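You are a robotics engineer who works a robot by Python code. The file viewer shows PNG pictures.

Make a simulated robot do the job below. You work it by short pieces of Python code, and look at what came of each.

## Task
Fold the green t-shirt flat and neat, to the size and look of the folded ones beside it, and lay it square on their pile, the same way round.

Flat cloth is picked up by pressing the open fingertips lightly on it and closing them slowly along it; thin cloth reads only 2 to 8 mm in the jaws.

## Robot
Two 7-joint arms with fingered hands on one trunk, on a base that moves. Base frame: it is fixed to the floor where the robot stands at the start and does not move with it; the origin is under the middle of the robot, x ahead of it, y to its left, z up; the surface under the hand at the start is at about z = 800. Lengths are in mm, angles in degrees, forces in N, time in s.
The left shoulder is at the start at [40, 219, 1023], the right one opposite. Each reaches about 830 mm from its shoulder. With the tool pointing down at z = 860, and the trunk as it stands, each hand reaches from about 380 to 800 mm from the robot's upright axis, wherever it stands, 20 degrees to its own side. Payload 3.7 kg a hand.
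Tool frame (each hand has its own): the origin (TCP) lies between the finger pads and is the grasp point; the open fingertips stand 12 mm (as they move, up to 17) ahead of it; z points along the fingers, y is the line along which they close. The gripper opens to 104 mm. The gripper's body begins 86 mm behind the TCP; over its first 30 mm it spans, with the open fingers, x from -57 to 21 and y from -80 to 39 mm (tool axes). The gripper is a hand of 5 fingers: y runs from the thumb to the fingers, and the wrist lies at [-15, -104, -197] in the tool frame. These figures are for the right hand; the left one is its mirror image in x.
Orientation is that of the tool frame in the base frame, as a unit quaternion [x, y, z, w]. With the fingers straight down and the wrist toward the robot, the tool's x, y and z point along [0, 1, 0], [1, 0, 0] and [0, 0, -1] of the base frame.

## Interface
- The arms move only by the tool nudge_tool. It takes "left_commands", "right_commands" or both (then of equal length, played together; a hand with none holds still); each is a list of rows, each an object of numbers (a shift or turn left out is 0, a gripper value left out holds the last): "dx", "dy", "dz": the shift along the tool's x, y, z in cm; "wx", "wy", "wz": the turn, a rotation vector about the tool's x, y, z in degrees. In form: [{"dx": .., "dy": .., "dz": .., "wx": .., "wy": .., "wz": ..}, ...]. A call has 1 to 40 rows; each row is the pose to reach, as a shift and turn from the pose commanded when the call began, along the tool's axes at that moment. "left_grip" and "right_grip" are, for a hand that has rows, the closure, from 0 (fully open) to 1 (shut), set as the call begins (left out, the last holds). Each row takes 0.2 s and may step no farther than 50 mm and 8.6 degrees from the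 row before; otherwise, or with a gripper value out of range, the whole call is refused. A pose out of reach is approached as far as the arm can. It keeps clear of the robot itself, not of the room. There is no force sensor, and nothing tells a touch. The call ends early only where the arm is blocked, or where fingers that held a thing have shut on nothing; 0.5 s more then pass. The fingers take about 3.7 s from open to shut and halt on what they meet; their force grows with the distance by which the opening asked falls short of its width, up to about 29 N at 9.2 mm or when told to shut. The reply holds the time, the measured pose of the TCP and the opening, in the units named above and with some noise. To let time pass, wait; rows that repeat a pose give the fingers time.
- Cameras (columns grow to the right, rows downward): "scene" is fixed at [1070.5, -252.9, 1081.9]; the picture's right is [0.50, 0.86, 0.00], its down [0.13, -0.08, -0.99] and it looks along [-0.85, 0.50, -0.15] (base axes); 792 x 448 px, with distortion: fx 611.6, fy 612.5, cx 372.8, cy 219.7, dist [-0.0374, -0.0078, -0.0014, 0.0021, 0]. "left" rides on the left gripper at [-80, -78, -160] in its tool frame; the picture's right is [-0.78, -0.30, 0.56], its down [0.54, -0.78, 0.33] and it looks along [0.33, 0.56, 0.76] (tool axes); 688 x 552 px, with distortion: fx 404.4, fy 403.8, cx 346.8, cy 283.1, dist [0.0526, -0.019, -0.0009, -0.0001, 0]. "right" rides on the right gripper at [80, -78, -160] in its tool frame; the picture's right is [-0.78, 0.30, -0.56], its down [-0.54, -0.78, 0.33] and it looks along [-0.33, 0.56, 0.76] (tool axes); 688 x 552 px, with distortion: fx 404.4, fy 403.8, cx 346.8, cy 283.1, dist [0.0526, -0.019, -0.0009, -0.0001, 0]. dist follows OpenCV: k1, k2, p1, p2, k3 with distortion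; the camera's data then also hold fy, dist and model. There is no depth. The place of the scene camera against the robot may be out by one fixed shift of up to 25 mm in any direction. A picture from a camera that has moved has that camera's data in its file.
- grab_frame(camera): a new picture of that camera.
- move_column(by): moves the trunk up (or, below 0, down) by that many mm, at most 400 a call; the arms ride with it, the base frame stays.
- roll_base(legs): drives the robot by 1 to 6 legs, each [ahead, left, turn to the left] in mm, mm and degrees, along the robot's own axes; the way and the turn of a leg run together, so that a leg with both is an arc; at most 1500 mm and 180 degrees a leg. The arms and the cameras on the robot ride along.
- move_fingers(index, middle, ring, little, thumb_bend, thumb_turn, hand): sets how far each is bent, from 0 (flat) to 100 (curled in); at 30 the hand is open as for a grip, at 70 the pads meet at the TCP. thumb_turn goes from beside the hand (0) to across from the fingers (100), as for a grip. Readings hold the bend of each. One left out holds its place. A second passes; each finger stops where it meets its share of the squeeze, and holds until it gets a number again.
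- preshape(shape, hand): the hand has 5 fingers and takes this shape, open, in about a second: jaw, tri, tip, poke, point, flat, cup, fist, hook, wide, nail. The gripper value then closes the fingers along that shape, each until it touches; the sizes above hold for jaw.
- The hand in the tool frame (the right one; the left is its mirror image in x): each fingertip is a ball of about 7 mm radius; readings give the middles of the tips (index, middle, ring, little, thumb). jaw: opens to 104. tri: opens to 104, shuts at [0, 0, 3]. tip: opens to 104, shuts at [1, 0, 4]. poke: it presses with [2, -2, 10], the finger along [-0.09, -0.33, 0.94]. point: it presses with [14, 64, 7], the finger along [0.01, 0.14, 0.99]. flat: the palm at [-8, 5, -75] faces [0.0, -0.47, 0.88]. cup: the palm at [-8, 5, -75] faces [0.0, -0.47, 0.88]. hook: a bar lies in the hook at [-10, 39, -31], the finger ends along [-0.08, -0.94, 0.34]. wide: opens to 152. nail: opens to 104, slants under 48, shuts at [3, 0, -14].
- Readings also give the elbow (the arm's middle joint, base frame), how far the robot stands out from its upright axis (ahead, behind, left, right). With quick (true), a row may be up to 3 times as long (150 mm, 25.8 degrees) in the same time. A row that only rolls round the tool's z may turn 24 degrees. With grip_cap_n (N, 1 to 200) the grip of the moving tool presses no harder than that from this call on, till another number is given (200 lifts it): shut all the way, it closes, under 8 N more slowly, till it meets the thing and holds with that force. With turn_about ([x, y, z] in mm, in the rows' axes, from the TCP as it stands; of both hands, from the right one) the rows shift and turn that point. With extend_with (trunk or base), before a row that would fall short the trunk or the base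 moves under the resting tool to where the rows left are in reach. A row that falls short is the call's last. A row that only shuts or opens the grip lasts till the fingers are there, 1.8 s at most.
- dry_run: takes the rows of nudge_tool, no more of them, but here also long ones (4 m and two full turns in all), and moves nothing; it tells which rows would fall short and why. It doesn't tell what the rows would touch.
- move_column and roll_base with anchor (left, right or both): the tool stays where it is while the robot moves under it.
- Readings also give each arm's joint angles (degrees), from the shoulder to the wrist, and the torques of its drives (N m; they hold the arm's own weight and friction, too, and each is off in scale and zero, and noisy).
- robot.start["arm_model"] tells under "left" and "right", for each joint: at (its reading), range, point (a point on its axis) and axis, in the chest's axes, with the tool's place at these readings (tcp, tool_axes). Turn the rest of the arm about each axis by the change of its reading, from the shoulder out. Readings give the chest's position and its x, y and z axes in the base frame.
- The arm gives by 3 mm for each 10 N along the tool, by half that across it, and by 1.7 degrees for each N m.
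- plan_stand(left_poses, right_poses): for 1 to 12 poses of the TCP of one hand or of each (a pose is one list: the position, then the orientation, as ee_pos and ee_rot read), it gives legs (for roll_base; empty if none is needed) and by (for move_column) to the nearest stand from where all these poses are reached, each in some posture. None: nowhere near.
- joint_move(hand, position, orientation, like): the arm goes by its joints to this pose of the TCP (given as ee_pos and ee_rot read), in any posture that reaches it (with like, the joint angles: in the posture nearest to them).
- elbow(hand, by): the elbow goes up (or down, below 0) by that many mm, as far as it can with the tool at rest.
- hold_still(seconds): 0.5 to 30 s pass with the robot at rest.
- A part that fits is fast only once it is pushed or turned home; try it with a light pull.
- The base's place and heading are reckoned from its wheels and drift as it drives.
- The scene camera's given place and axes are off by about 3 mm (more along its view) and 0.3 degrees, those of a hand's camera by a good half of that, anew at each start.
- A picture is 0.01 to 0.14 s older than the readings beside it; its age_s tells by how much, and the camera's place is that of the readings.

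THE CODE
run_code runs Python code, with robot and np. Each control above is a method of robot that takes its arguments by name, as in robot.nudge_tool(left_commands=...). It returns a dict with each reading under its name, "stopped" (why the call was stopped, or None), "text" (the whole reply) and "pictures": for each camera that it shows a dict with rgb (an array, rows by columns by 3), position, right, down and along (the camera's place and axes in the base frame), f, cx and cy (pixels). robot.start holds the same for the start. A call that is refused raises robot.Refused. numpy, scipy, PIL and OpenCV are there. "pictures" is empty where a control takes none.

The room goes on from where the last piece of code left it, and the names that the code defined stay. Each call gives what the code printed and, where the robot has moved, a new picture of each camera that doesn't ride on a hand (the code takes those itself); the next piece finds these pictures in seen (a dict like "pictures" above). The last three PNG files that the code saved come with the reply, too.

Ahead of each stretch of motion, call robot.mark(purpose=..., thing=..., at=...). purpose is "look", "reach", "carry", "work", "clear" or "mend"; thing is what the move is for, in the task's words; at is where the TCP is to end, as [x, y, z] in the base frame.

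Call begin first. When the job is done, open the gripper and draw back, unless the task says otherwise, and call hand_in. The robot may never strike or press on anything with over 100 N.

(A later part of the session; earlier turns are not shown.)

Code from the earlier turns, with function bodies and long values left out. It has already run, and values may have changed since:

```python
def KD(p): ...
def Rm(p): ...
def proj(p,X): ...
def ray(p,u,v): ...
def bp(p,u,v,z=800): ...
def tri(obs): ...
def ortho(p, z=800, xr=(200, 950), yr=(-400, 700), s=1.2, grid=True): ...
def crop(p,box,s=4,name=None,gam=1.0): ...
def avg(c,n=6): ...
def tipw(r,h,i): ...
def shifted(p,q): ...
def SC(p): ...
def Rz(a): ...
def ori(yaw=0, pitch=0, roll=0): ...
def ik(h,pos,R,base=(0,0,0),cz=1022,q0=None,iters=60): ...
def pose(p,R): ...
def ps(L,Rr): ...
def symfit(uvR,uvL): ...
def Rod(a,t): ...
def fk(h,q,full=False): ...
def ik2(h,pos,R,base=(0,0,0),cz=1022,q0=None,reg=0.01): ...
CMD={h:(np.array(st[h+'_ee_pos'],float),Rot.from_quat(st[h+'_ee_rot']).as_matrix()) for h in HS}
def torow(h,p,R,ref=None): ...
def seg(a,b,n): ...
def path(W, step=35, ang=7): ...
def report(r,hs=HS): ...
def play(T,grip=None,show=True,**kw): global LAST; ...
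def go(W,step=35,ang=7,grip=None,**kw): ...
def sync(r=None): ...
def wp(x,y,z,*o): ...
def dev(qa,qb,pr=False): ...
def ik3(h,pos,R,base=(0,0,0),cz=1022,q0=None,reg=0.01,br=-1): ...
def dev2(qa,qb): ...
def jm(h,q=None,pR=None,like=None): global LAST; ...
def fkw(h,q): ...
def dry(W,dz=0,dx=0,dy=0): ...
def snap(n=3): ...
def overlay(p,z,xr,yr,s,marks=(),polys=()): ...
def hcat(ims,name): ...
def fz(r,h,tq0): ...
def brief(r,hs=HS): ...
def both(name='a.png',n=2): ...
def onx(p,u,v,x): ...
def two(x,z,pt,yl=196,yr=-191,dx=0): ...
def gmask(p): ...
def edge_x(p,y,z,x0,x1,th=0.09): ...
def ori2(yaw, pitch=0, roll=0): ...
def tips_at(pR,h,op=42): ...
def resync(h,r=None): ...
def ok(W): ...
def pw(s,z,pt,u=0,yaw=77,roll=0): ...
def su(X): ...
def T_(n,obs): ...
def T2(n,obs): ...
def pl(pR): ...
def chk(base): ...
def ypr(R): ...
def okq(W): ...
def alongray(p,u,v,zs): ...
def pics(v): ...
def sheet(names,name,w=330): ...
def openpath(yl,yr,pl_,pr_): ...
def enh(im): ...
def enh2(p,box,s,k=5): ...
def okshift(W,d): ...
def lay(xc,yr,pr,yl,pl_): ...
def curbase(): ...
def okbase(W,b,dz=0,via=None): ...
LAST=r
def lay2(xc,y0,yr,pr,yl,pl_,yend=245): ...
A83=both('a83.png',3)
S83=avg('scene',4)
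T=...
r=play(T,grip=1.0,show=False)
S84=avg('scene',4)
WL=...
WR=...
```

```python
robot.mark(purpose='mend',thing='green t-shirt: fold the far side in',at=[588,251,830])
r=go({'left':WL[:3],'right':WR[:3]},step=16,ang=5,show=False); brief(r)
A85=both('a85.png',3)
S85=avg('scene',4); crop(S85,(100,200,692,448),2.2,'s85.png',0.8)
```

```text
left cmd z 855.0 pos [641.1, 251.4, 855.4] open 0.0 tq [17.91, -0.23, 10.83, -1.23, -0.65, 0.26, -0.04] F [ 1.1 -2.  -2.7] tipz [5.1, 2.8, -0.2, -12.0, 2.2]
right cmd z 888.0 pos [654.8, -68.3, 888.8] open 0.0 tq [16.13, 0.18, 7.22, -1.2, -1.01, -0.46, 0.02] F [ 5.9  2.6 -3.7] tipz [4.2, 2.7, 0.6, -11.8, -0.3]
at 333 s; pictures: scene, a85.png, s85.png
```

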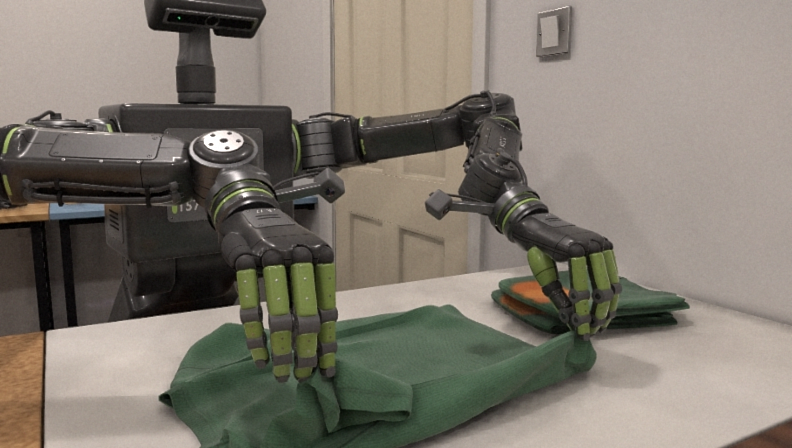

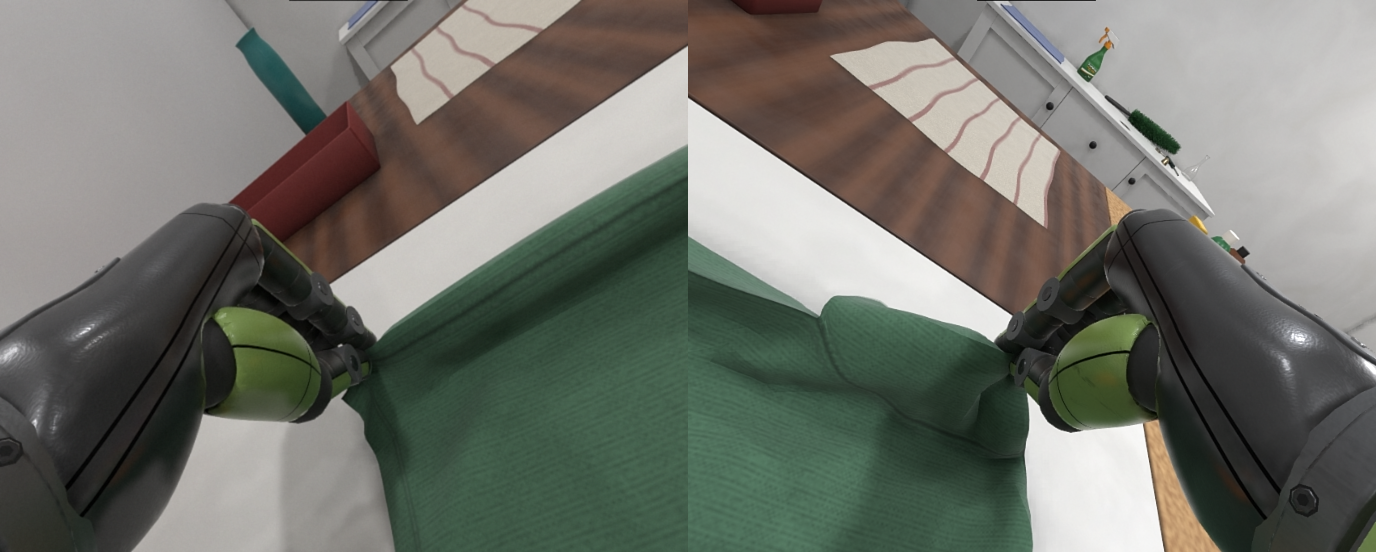

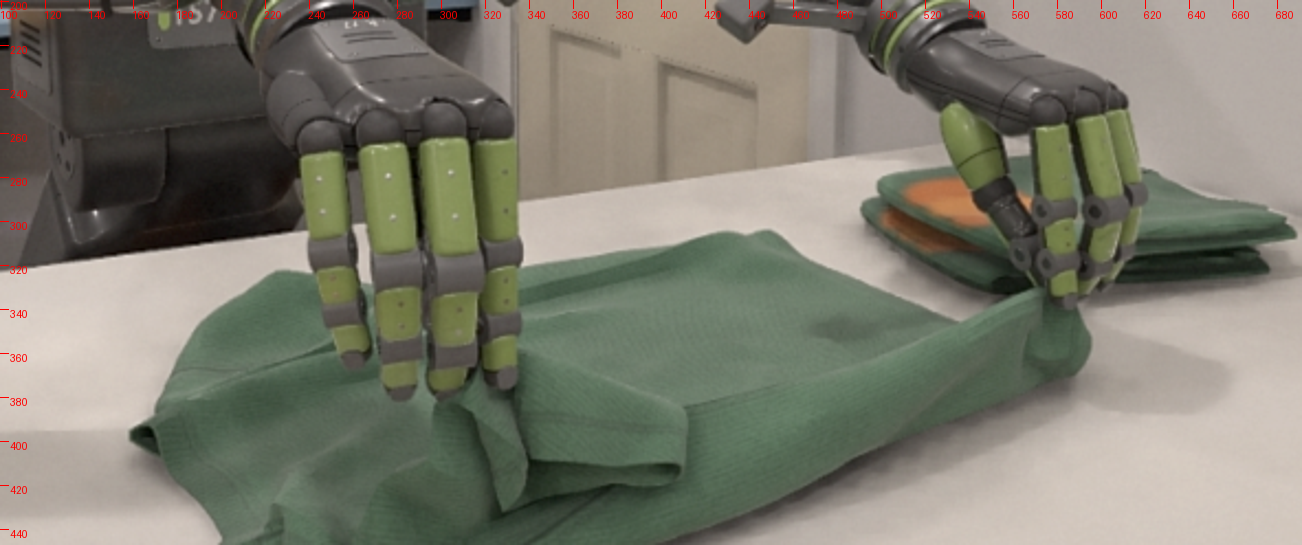

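```python
r=go({'left':WL[3:],'right':WR[3:]},step=16,ang=5,show=False); brief(r)
A86=both('a86.png',3)
S86=avg('scene',4); crop(S86,(100,200,692,448),2.2,'s86.png',0.8)
```

```text
left cmd z 830.0 pos [588.5, 251.6, 829.5] open 0.0 tq [14.98, 0.81, 10.93, -0.13, -0.96, -0.08, -0.02] F [-7.4  0.7 -1.9] tipz [5.1, 3.7, -0.2, -12.0, 2.2]
right cmd z 835.0 pos [549.6, -68.7, 835.3] open 0.0 tq [13.57, 1.26, 3.9, -1.92, -0.67, 0.86, -0.03] F [ 10.1   0.8 -12.4] tipz [4.2, 2.7, 0.6, -11.8, -0.6]
at 340 s; pictures: scene, a86.png, s86.png
```

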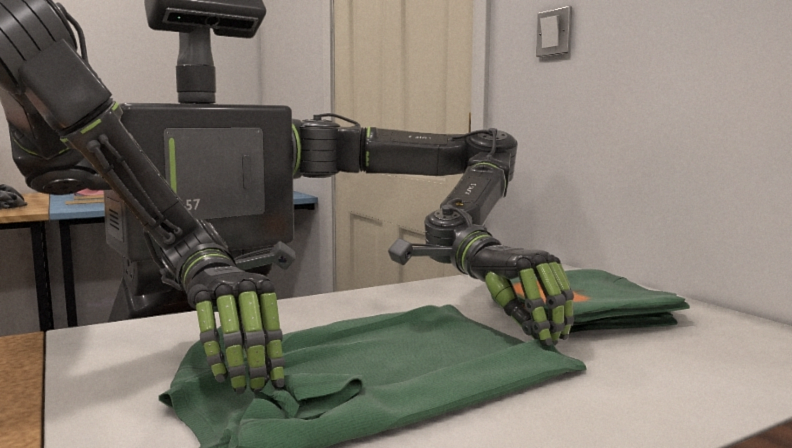

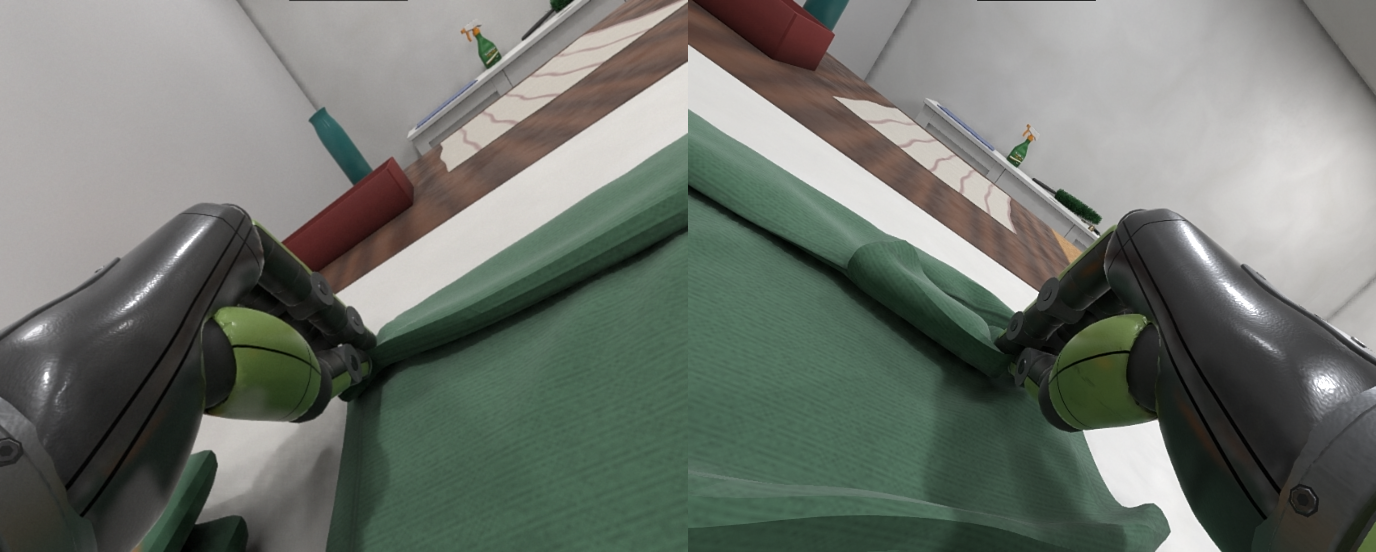

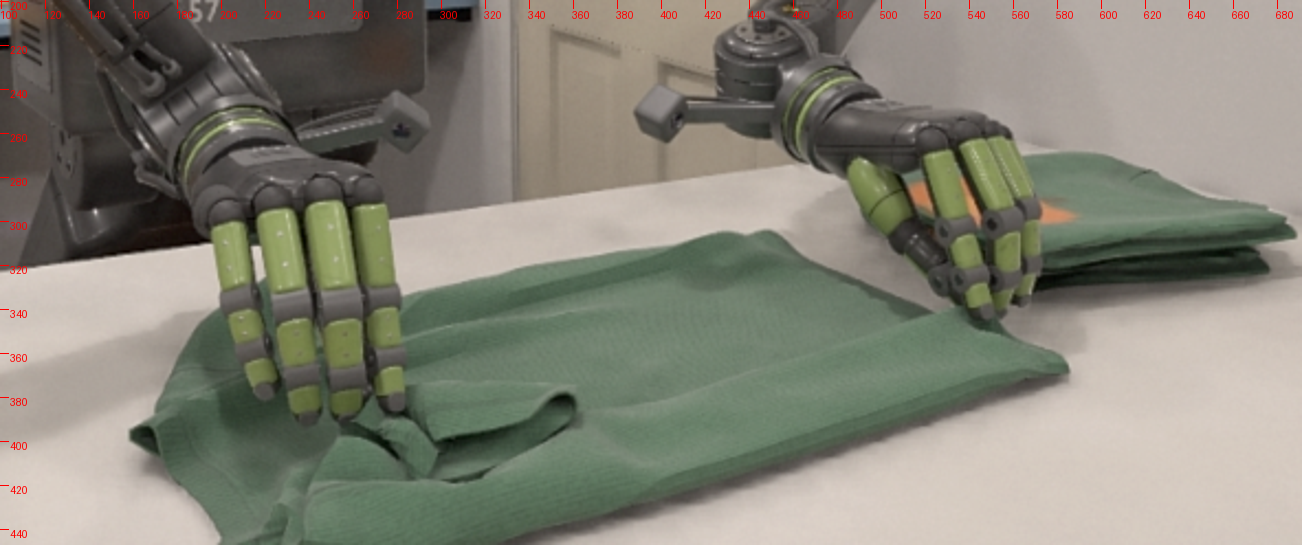

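```python
crop(S86,(140,320,400,448),5,'s86a.png',0.7); crop(S86,(360,300,620,448),5,'s86b.png',0.7)
for uv in [(584,370),(540,382),(480,398),(420,415),(360,433),(310,446)]:
    print(uv,bp(S86,*uv,802).round(0),bp(S86,*uv,808).round(0))
for uv in [(382,328),(430,298),(500,255),(600,190),(686,138)]:
    print('L',uv,bp(A86['left'],*uv,820).round(0),bp(A86['left'],*uv,828).round(0))
print(tips_at(CMD['left'],'left',0), proj(S86,tips_at(CMD['left'],'left',0)[0]), proj(S86,tips_at(CMD['right'],'right',0)[0]))
```

```text
(584, 370) [614. 296. 802.] [624. 284. 808.]
(540, 382) [612. 227. 802.] [622. 217. 808.]
(480, 398) [610. 144. 802.] [620. 135. 808.]
(420, 415) [610.  68. 802.] [620.  62. 808.]
(360, 433) [611.   0. 802.] [621.  -5. 808.]
(310, 446) [610. -49. 802.] [620. -54. 808.]
L (382, 328) [627. 245. 820.] [608. 238. 828.]
L (430, 298) [628. 213. 820.] [608. 209. 828.]
L (500, 255) [628. 172. 820.] [609. 172. 828.]
L (600, 190) [633. 121. 820.] [613. 126. 828.]
L (686, 138) [633.  85. 820.] [613.  93. 828.]
[[596.2 245.  831.6]
 [596.2 262.  831.6]
 [594.6 278.  835.1]
 [588.2 294.  845.8]
 [584.3 251.  823. ]] [542.1677961  348.94794479] [273.15145162 390.95392263]
at 340 s; pictures: s86a.png, s86b.png
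```

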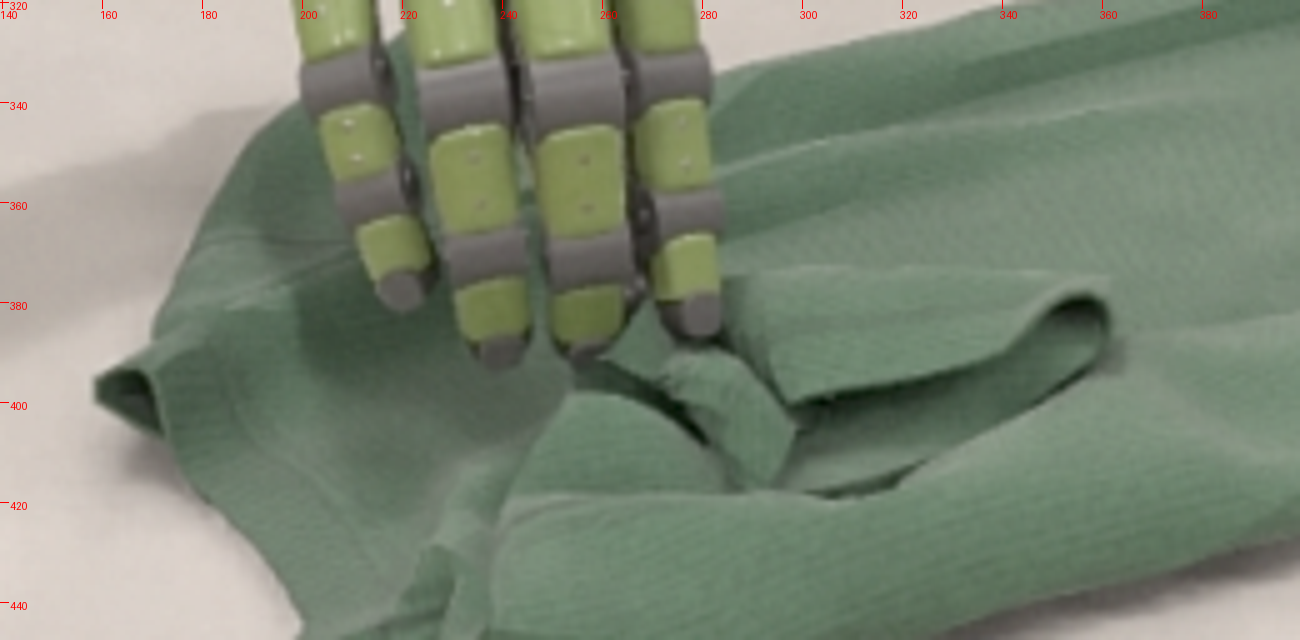

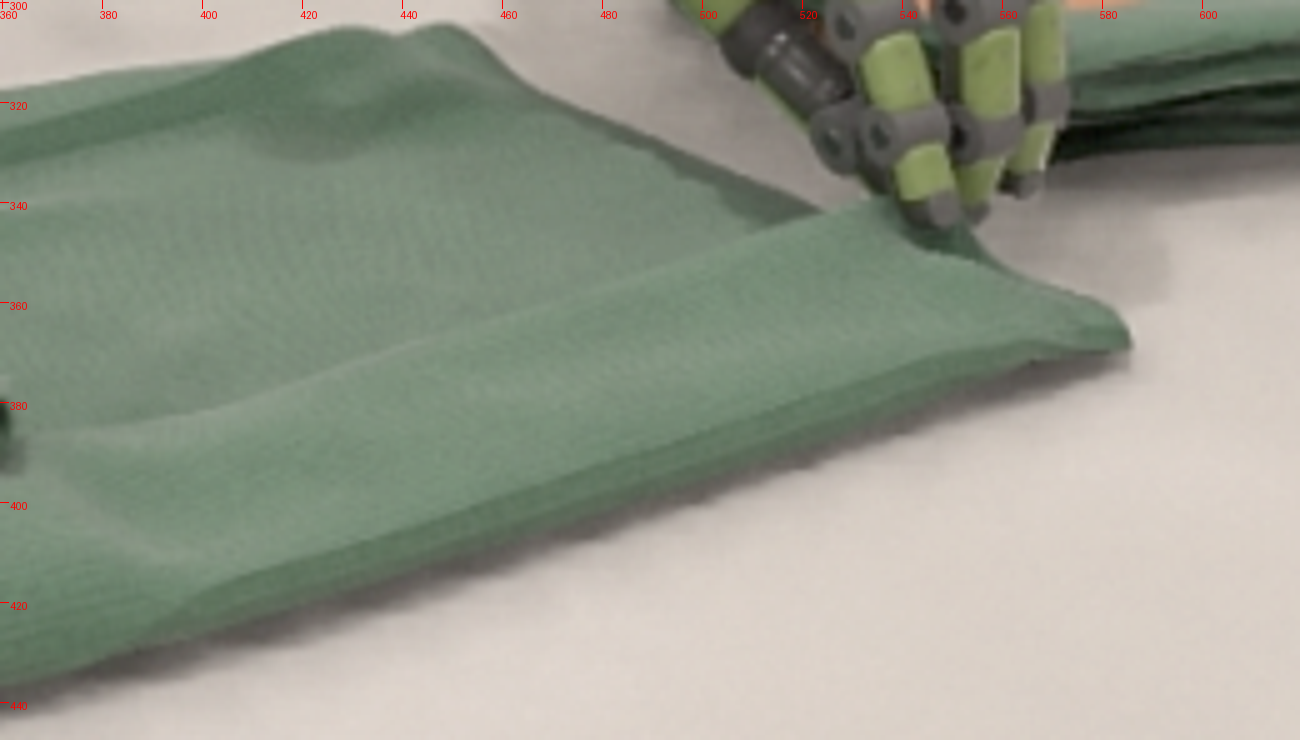

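```python
C86=SC(S86)
print(proj(C86,tips_at(CMD['left'],'left',0)[0]), proj(C86,tips_at(CMD['right'],'right',0)[0]))
for uv in [(584,370),(540,382),(480,398),(420,415),(360,433),(310,446)]:
    print(uv,bp(C86,*uv,802).round(0),bp(C86,*uv,808).round(0))
for uv in [(160,396),(200,446),(450,305),(222,323),(360,385)]:
    print(uv,bp(C86,*uv,802).round(0),bp(C86,*uv,815).round(0),bp(C86,*uv,830).round(0))
```

```text
[543.5495953  337.38886089] [275.188007   377.68811503]
(584, 370) [636. 269. 802.] [646. 257. 808.]
(540, 382) [634. 204. 802.] [644. 194. 808.]
(480, 398) [631. 125. 802.] [641. 116. 808.]
(420, 415) [631.  53. 802.] [640.  46. 808.]
(360, 433) [632. -13. 802.] [642. -18. 808.]
(310, 446) [630. -60. 802.] [640. -64. 808.]
(160, 396) [ 471. -154.  802.] [ 499. -158.  815.] [ 531. -164.  830.]
(200, 446) [ 585. -143.  802.] [ 608. -148.  815.] [ 634. -154.  830.]
(450, 305) [372. 283. 802.] [404. 258. 815.] [442. 229. 830.]
(222, 323) [285. -36. 802.] [322. -46. 815.] [364. -58. 830.]
(360, 385) [546.  35. 802.] [570.  21. 815.] [599.   6. 830.]
at 340 s; pictures: none, as the robot has not moved
```

```python
T={'left':[wp(584,251,828,0,40),wp(580,251,826,0,40)],'right':[wp(546,-69,832,0,40),wp(542,-69,829,0,40)]}
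r=play(T,show=False)
T={'left':[wp(580-0.5*i,251,826+1.2*i,0,40) for i in range(1,7)],'right':[wp(542-0.5*i,-69,829+1.2*i,0,40) for i in range(1,7)]}
r=play(T,grip=0.65,show=False); brief(r)
A87=both('a87.png',3)
S87=avg('scene',4); crop(S87,(100,200,692,448),2.2,'s87.png',0.8)
```

```text
left cmd z 833.2 pos [577.4, 251.1, 832.4] open 37.1 tq [15.33, 0.9, 10.44, 0.41, -0.94, -0.11, -0.08] F [-9.8  1.2 -1.1] tipz [3.9, 3.8, 0.2, -11.9, 3.2]
right cmd z 836.2 pos [538.6, -69.0, 836.5] open 36.2 tq [14.12, 1.09, 3.18, -1.71, -0.81, 0.76, 0.03] F [  8.8  -0.  -11.6] tipz [3.8, 4.0, 0.0, -12.6, 2.8]
at 343 s; pictures: scene, a87.png, s87.png
```

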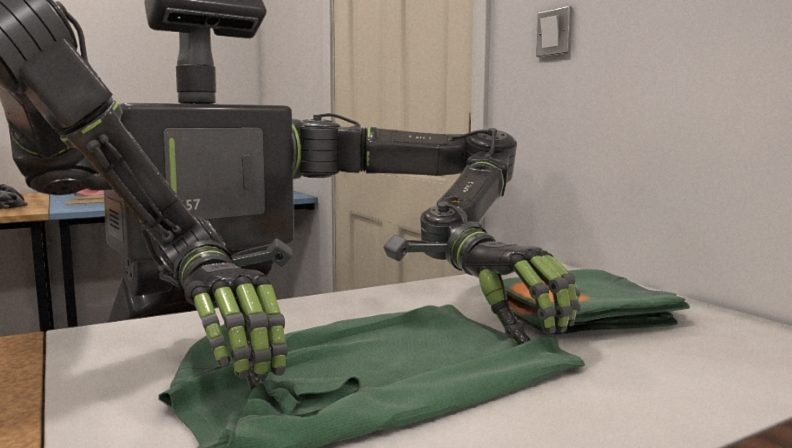

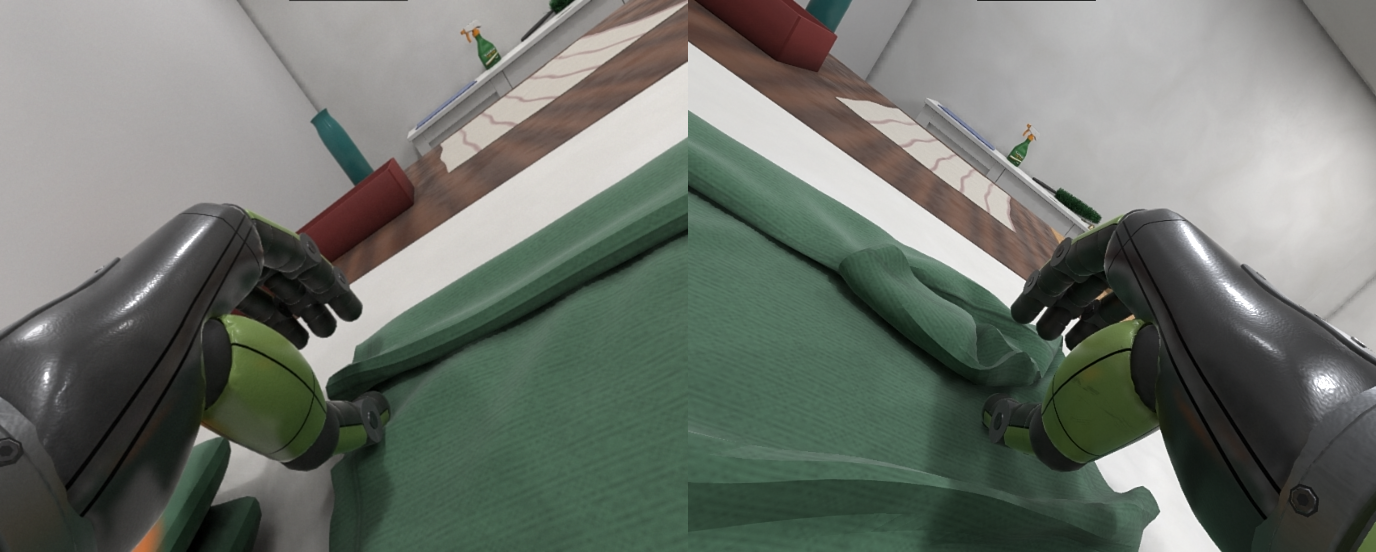

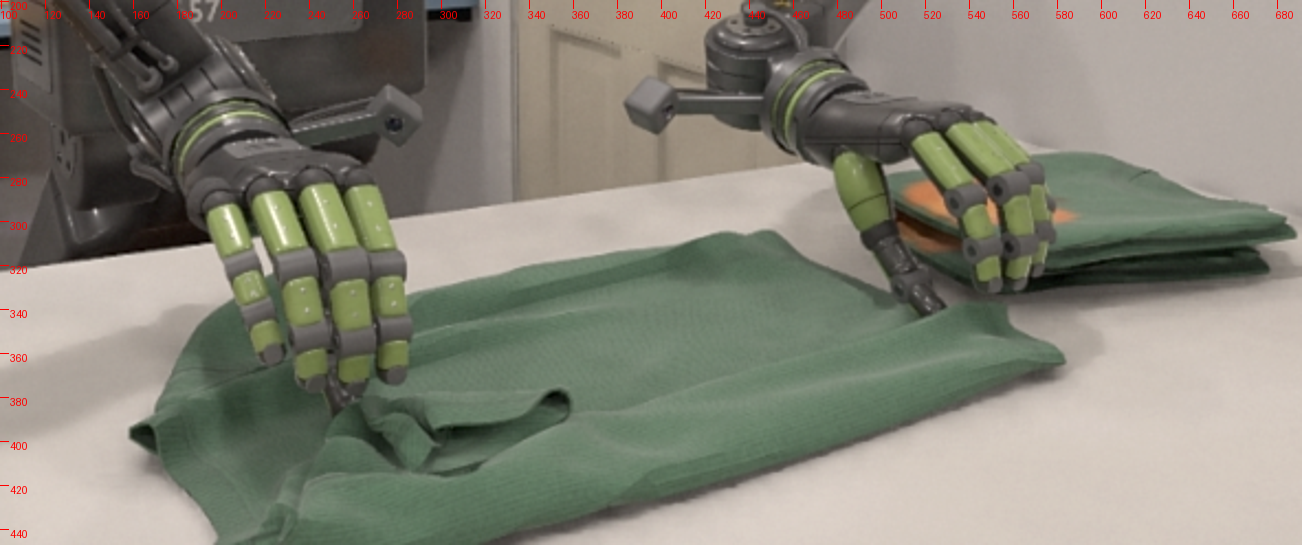

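```python
robot.mark(purpose='clear',thing='green t-shirt',at=[540,250,930])
W={'left':[wp(568,251,860,0,34),wp(540,240,930,0,5)],'right':[wp(530,-69,862,0,34),wp(530,-55,925,0,2)]}
print(ok(W))
r=go(W,step=25,ang=7,grip=0.6,show=False); brief(r)
A88=both('a88.png',3)
S88=avg('scene',4); crop(S88,(100,200,692,448),2.2,'s88.png',0.8)
hcat([overlay(A88['left'],812,(280,700),(-200,330),1.4),overlay(A88['right'],812,(280,700),(-200,330),1.4)],'o88.png')
```

```text
True
left cmd z 930.0 pos [540.7, 240.3, 929.6] open 40.8 tq [15.83, -0.58, 10.27, -1.46, -0.67, 0.41, -0.01] F [ 5.  -4.2 -7.1] tipz [3.9, 3.5, 0.2, -11.2, 2.8]
right cmd z 925.0 pos [529.9, -54.8, 925.3] open 40.9 tq [14.03, -0.58, 5.5, -3.25, -0.87, -0.12, 0.1] F [ 14.5   6.9 -11.6] tipz [3.9, 3.7, 0.2, -12.0, 2.9]
at 345 s; pictures: scene, a88.png, s88.png, o88.png
```

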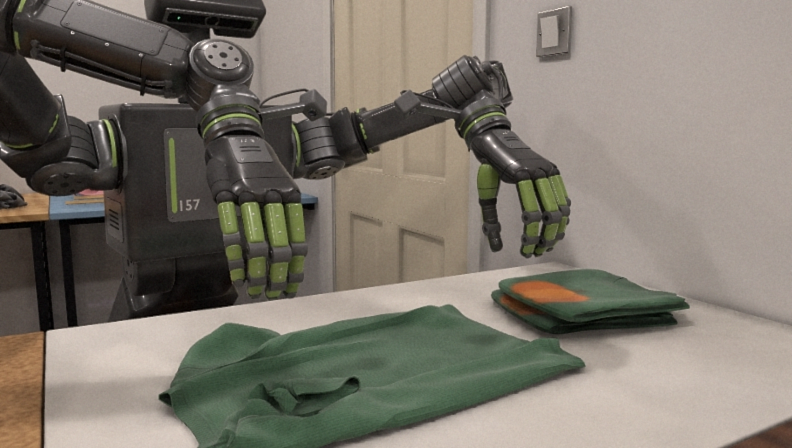

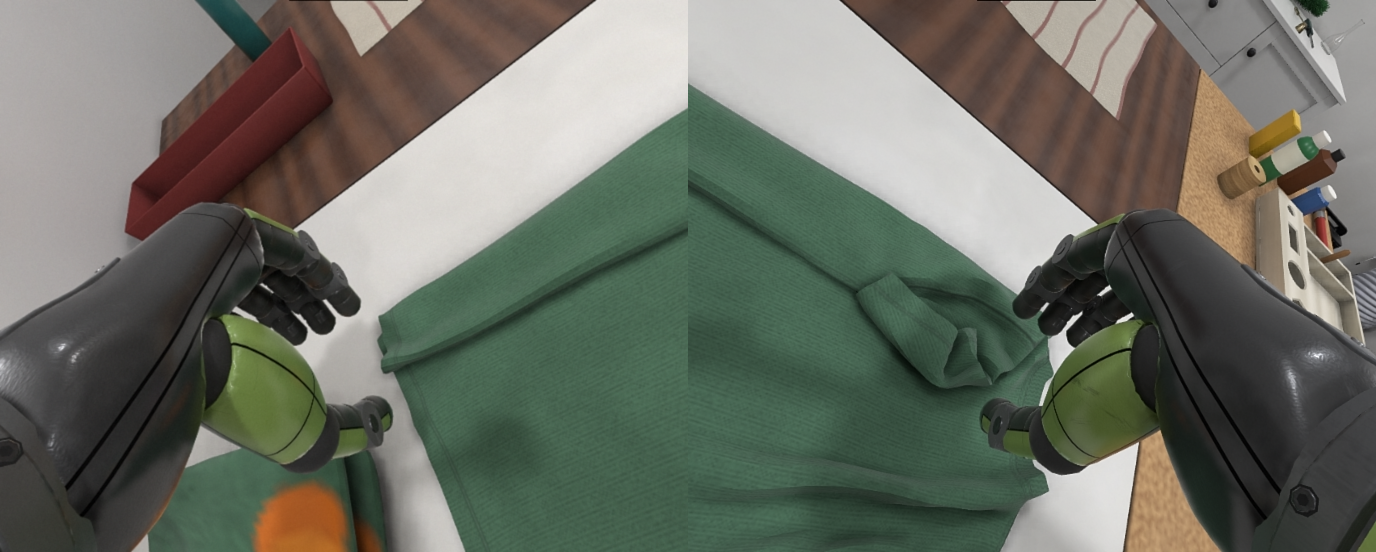

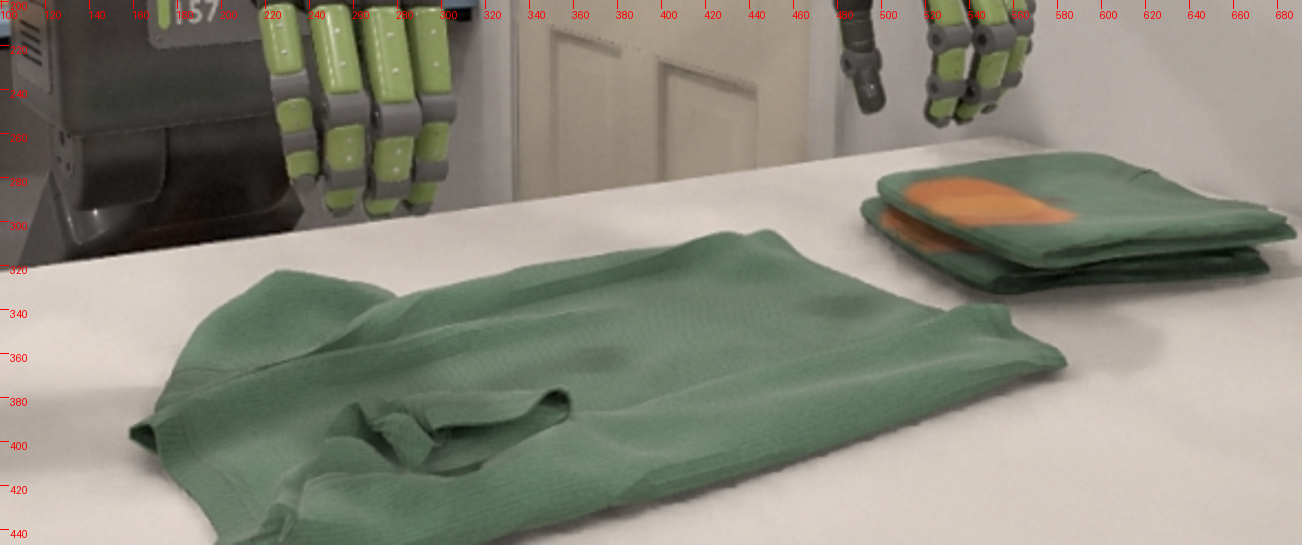

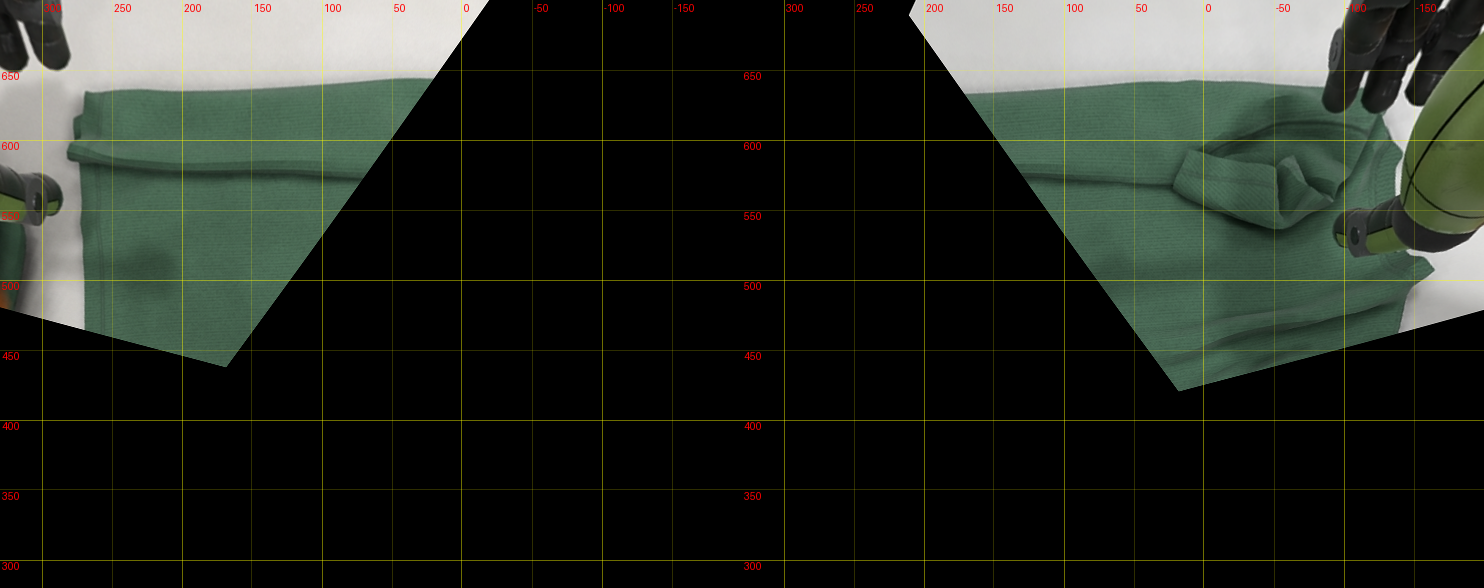

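```python
R88=avg('right',8); S88=avg('scene',10); C88=SC(S88)
crop(R88,(150,240,380,420),6,'c88.png',0.65)
crop(S88,(200,355,380,448),7.5,'s88b.png',0.65)
```

```text
at 345 s; pictures: c88.png, s88b.png
```

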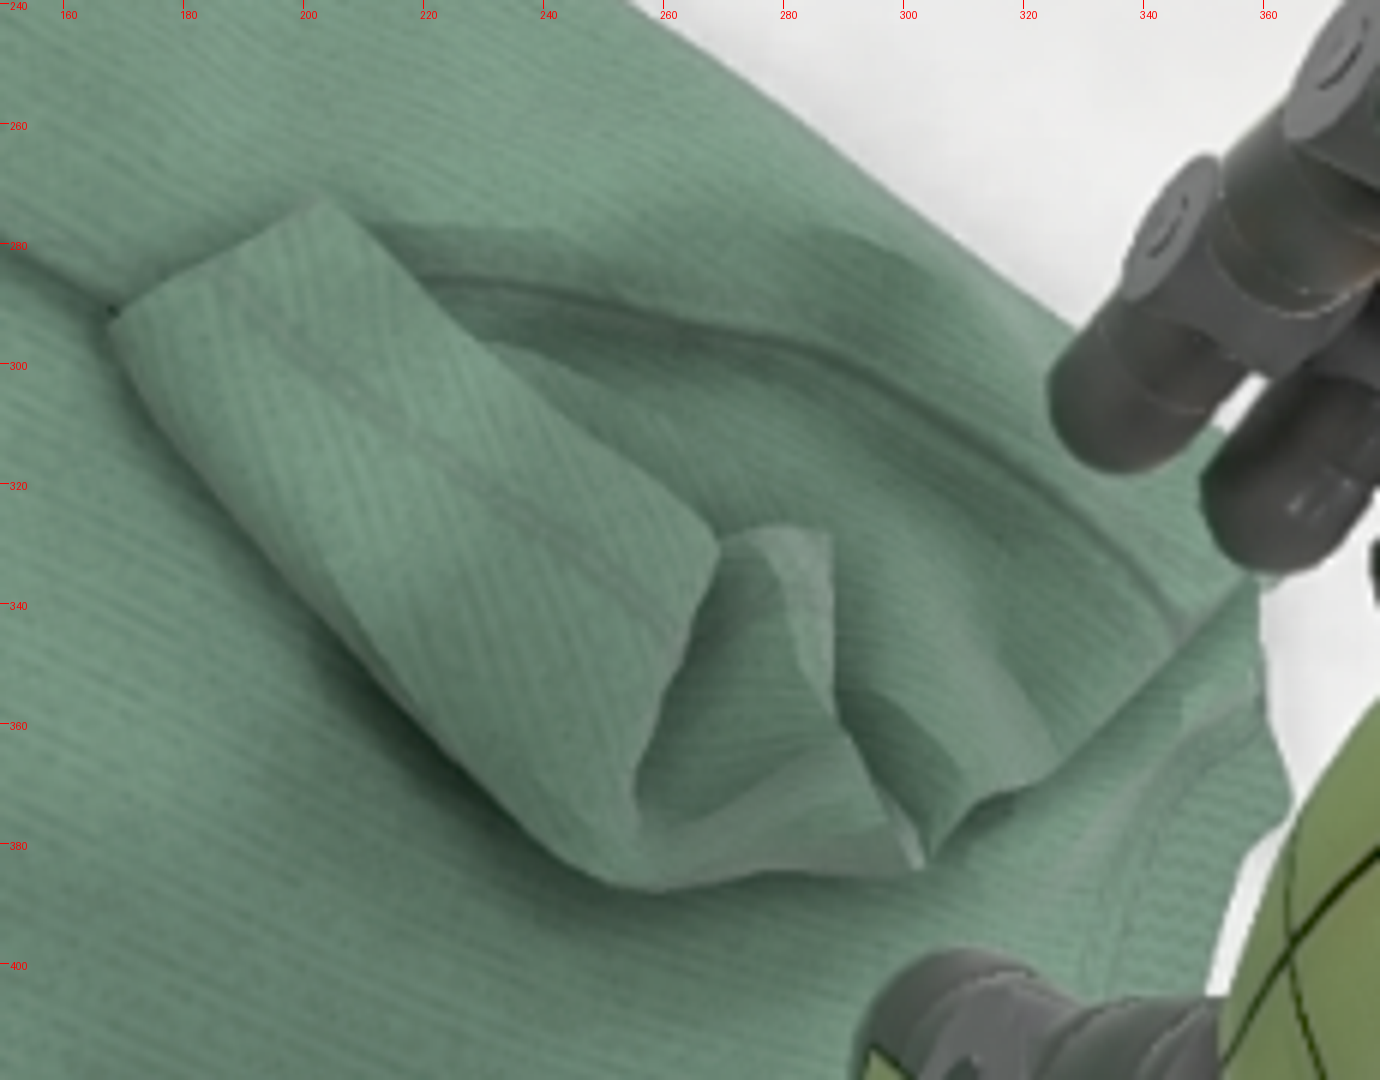

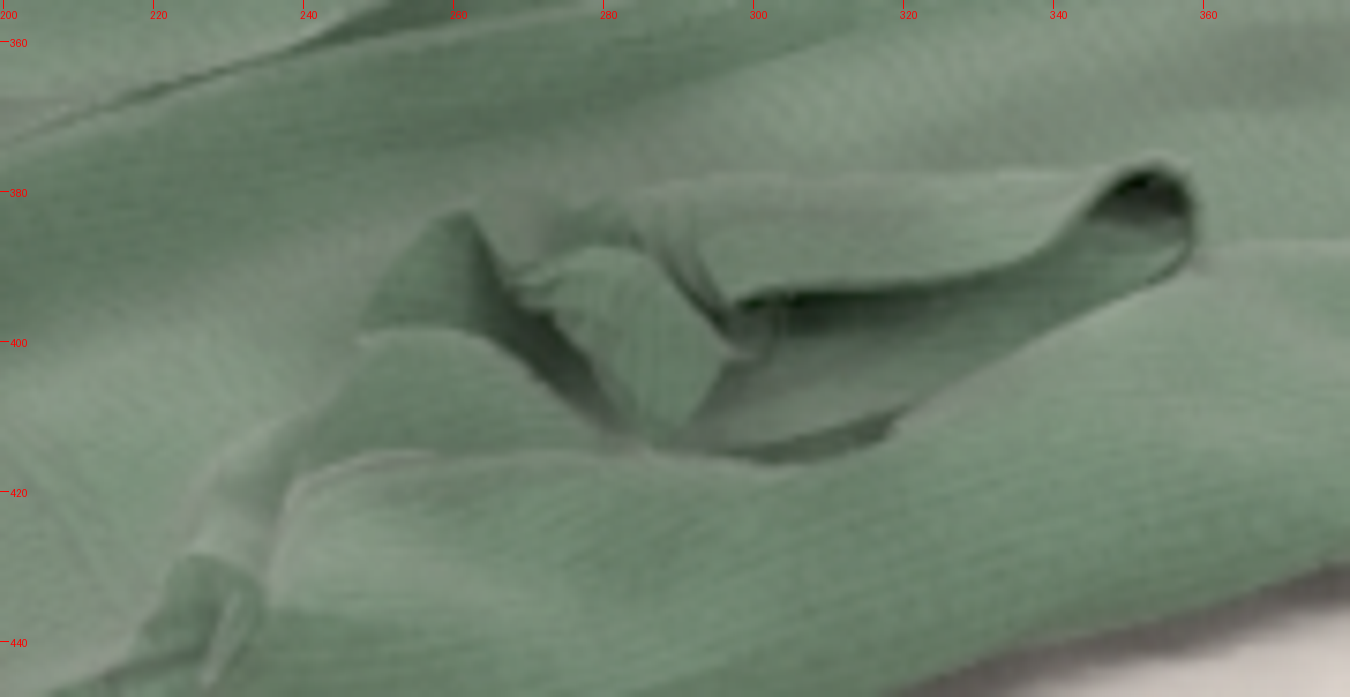

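```python
for n,a,b in [('lower cuff corner',(203,273),(354,377)),('cuff bend',(269,330),(297,395)),('cuff top corner',(288,329),(288,413)),('peak',(303,383),(261,383)),('inner fold',(256,385),(281,382)),('pt',(288,358),(270,392)),('pt2',(278,328),(298,402))]:
    X,e=tri([(R88,*a),(C88,*b)]); print(n,X.round(0),e)
print(LAST['right_joint angles'] if 'right_joint angles' in LAST else [k for k in LAST])
```

```text
lower cuff corner [582.  11. 831.] [array([1.5, 2.2]), array([ 1.8, -0.4])]
cuff bend [575. -48. 823.] [array([0.4, 0.4]), array([0.4, 0. ])]
cuff top corner [588. -63. 814.] [array([-0.1, -0.1]), array([-0.1, -0. ])]
peak [550. -79. 832.] [array([-4.1, -4.4]), array([-4.4, -0.8])]
inner fold [537. -53. 822.] [array([-3.1, -3.5]), array([-3.2, -0.3])]
pt [562. -69. 825.] [array([0.9, 1. ]), array([1. , 0.1])]
pt2 [582. -52. 820.] [array([-1.4, -1.8]), array([-1.8, -0. ])]
[129.3, 29.5, -120.7, 108.7, -101.2, 64.8, -93.7]
at 345 s; pictures: none, as the robot has not moved
```

```python
W1=[wp(574,-56,865,-10,0),wp(576,-56,823.5,-10,0)]
W2=[wp(570,-54,845,-10,4),wp(548,-47,866,-10,10),wp(520,-39,860,-10,16),wp(497,-32,832,-10,20)]
print(ok({'right':W1+W2}))
print(LAST['right_elbow'],LAST['left_elbow'],LAST['left_joint angles'])
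print({k:(v['range']) for k,v in enumerate(robot.start['arm_model']['right']['joints'])} if 'joints' in robot.start['arm_model']['right'] else robot.start['arm_model']['right'].keys())
```

```text
True
[306.1, -329.9, 1197.1] [210.0, 461.0, 1130.0] [118.6, 46.7, -110.1, 104.7, 73.9, -60.9, 58.8]
dict_keys(['at', 'range', 'point', 'axis', 'slides', 'tcp', 'tool_axes'])
at 345 s; pictures: scene
```

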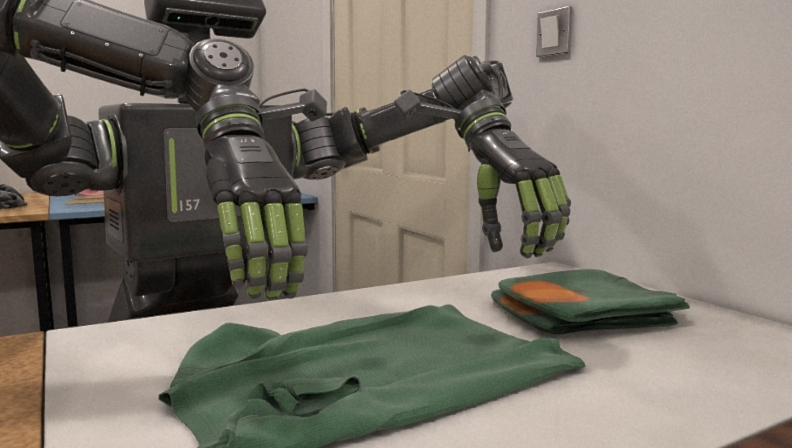

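```python
robot.mark(purpose='mend',thing='green t-shirt: turn the doubled cuff flat',at=[576,-56,823])
r=go({'right':W1},step=[28,14],grip=0.68,show=False); brief(r,['right'])
R89=avg('right',4); S89=avg('scene',4)
hcat([crop(R89,(120,200,460,520),2.2,None,0.65),crop(S89,(200,330,380,448),4,None,0.65)],'c89.png')
```

```text
right cmd z 823.5 pos [575.9, -55.2, 823.7] open 32.7 tq [15.58, -0.21, 5.29, -3.21, -0.72, -0.02, 0.1] F [ 12.    4.2 -10.6] tipz [4.0, 3.6, -0.2, -12.0, 3.2]
at 347 s; pictures: scene, c89.png
```

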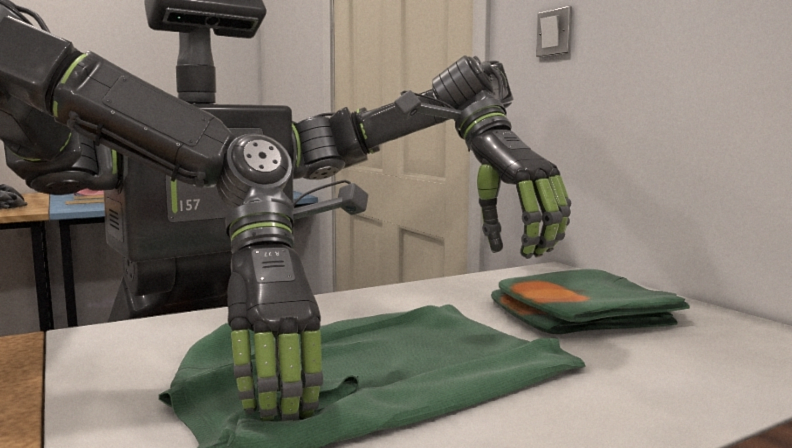

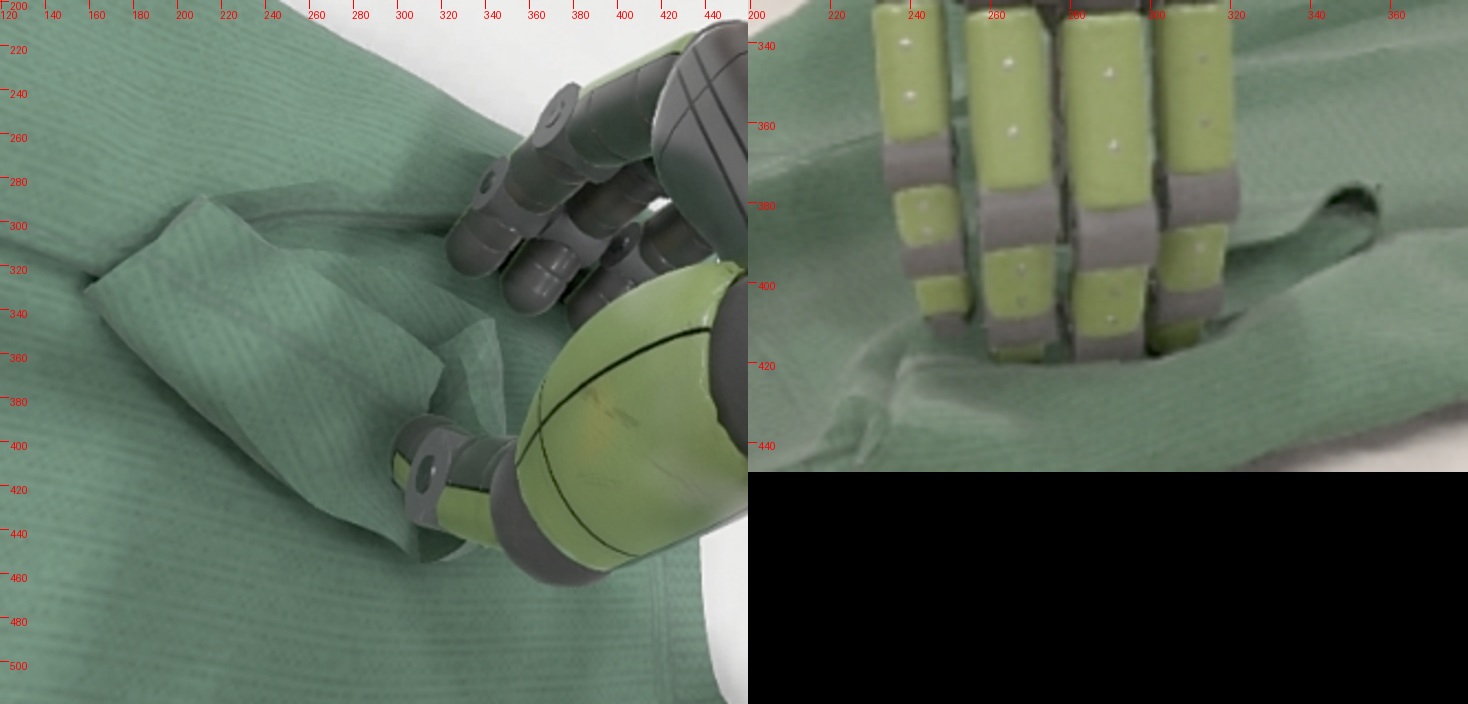

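```python
T={'right':[wp(576-min(i,6)*1.5,-56+min(i,6)*0.25,822.5,-10,0) for i in range(1,9)]}
r=play(T,grip=1.0,show=False); brief(r,['right'])
r=go({'right':[wp(561,-53,842,-10,4)]},step=10,show=False)
R90=avg('right',4); S90=avg('scene',4)
hcat([crop(R90,(120,200,460,520),2.2,None,0.65),crop(S90,(200,330,380,448),4,None,0.65)],'c90.png')
```

```text
right cmd z 822.5 pos [566.6, -53.9, 823.8] open 0.0 tq [15.37, 0.45, 4.89, -3.13, -0.7, -0.03, 0.0] F [ 11.4   3.2 -10.9] tipz [4.3, 5.1, 0.0, -11.6, 5.1]
at 350 s; pictures: scene, c90.png
```

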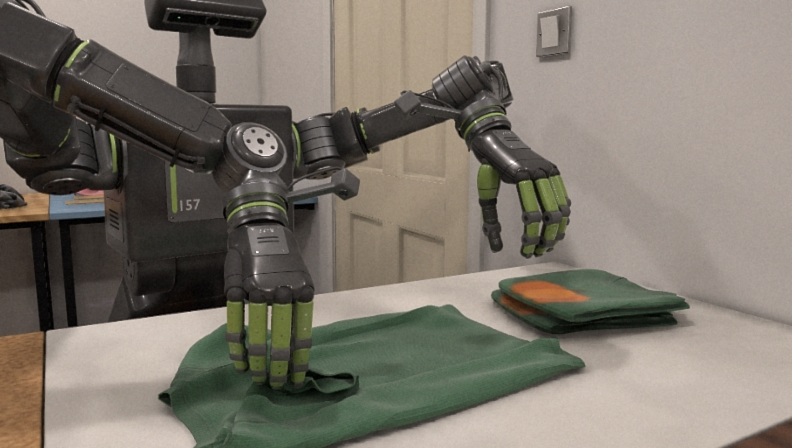

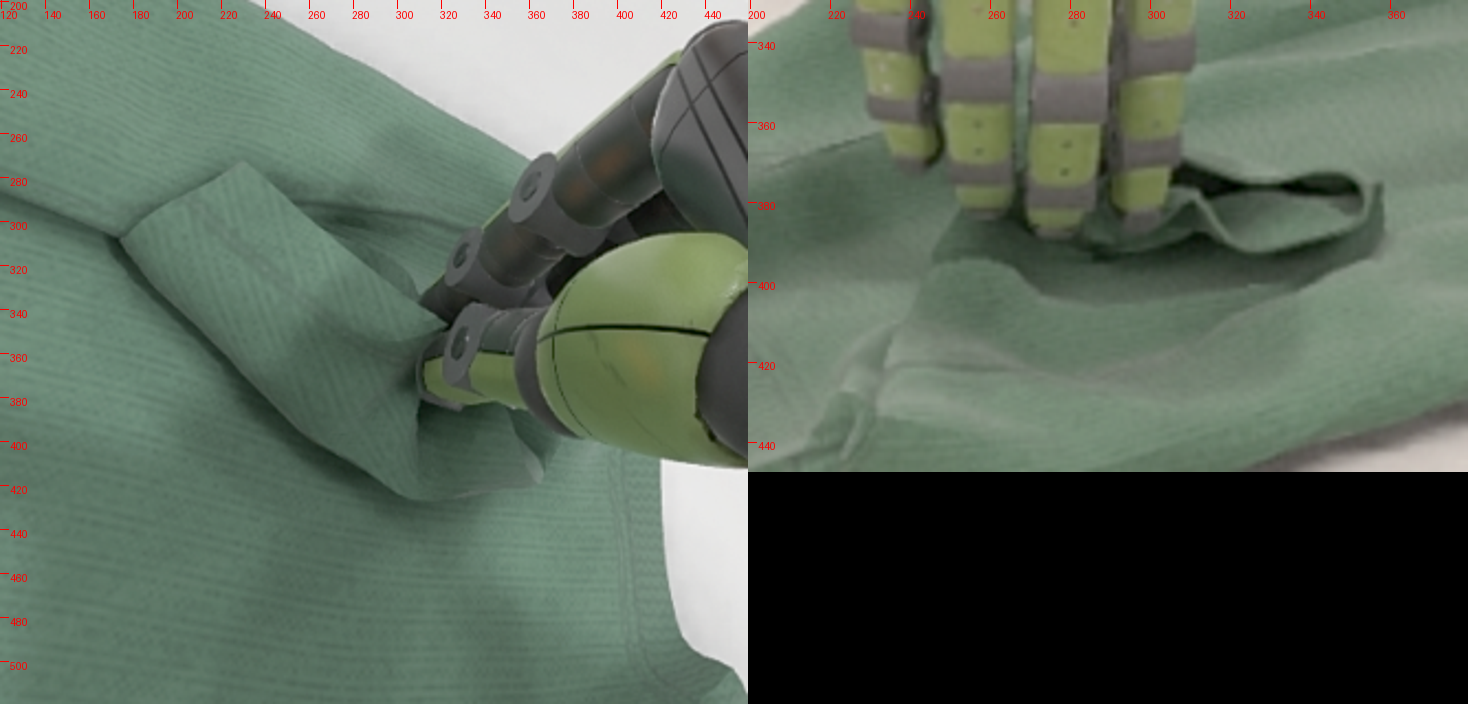

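```python
W2=[wp(545,-48,870,-12,10),wp(520,-40,876,-16,16),wp(498,-32,858,-20,22),wp(488,-29,834,-22,26)]
print(ok({'right':W2}))
robot.mark(purpose='mend',thing='green t-shirt: lay the far sleeve flat',at=[488,-29,834])
r=go({'right':W2},step=15,ang=5,show=False); brief(r,['right'])
R91=avg('right',4); S91=avg('scene',4)
hcat([crop(R91,(60,120,500,520),1.7,None,0.65),crop(S91,(150,300,400,448),3.2,None,0.65)],'c91.png')
```

```text
True
right cmd z 834.0 pos [488.0, -27.7, 834.8] open 0.0 tq [14.15, 2.34, 4.05, -1.94, -0.65, 0.54, -0.03] F [  7.5  -1.2 -11.4] tipz [4.8, 6.5, 0.0, -11.6, 3.6]
at 353 s; pictures: scene, c91.png
```

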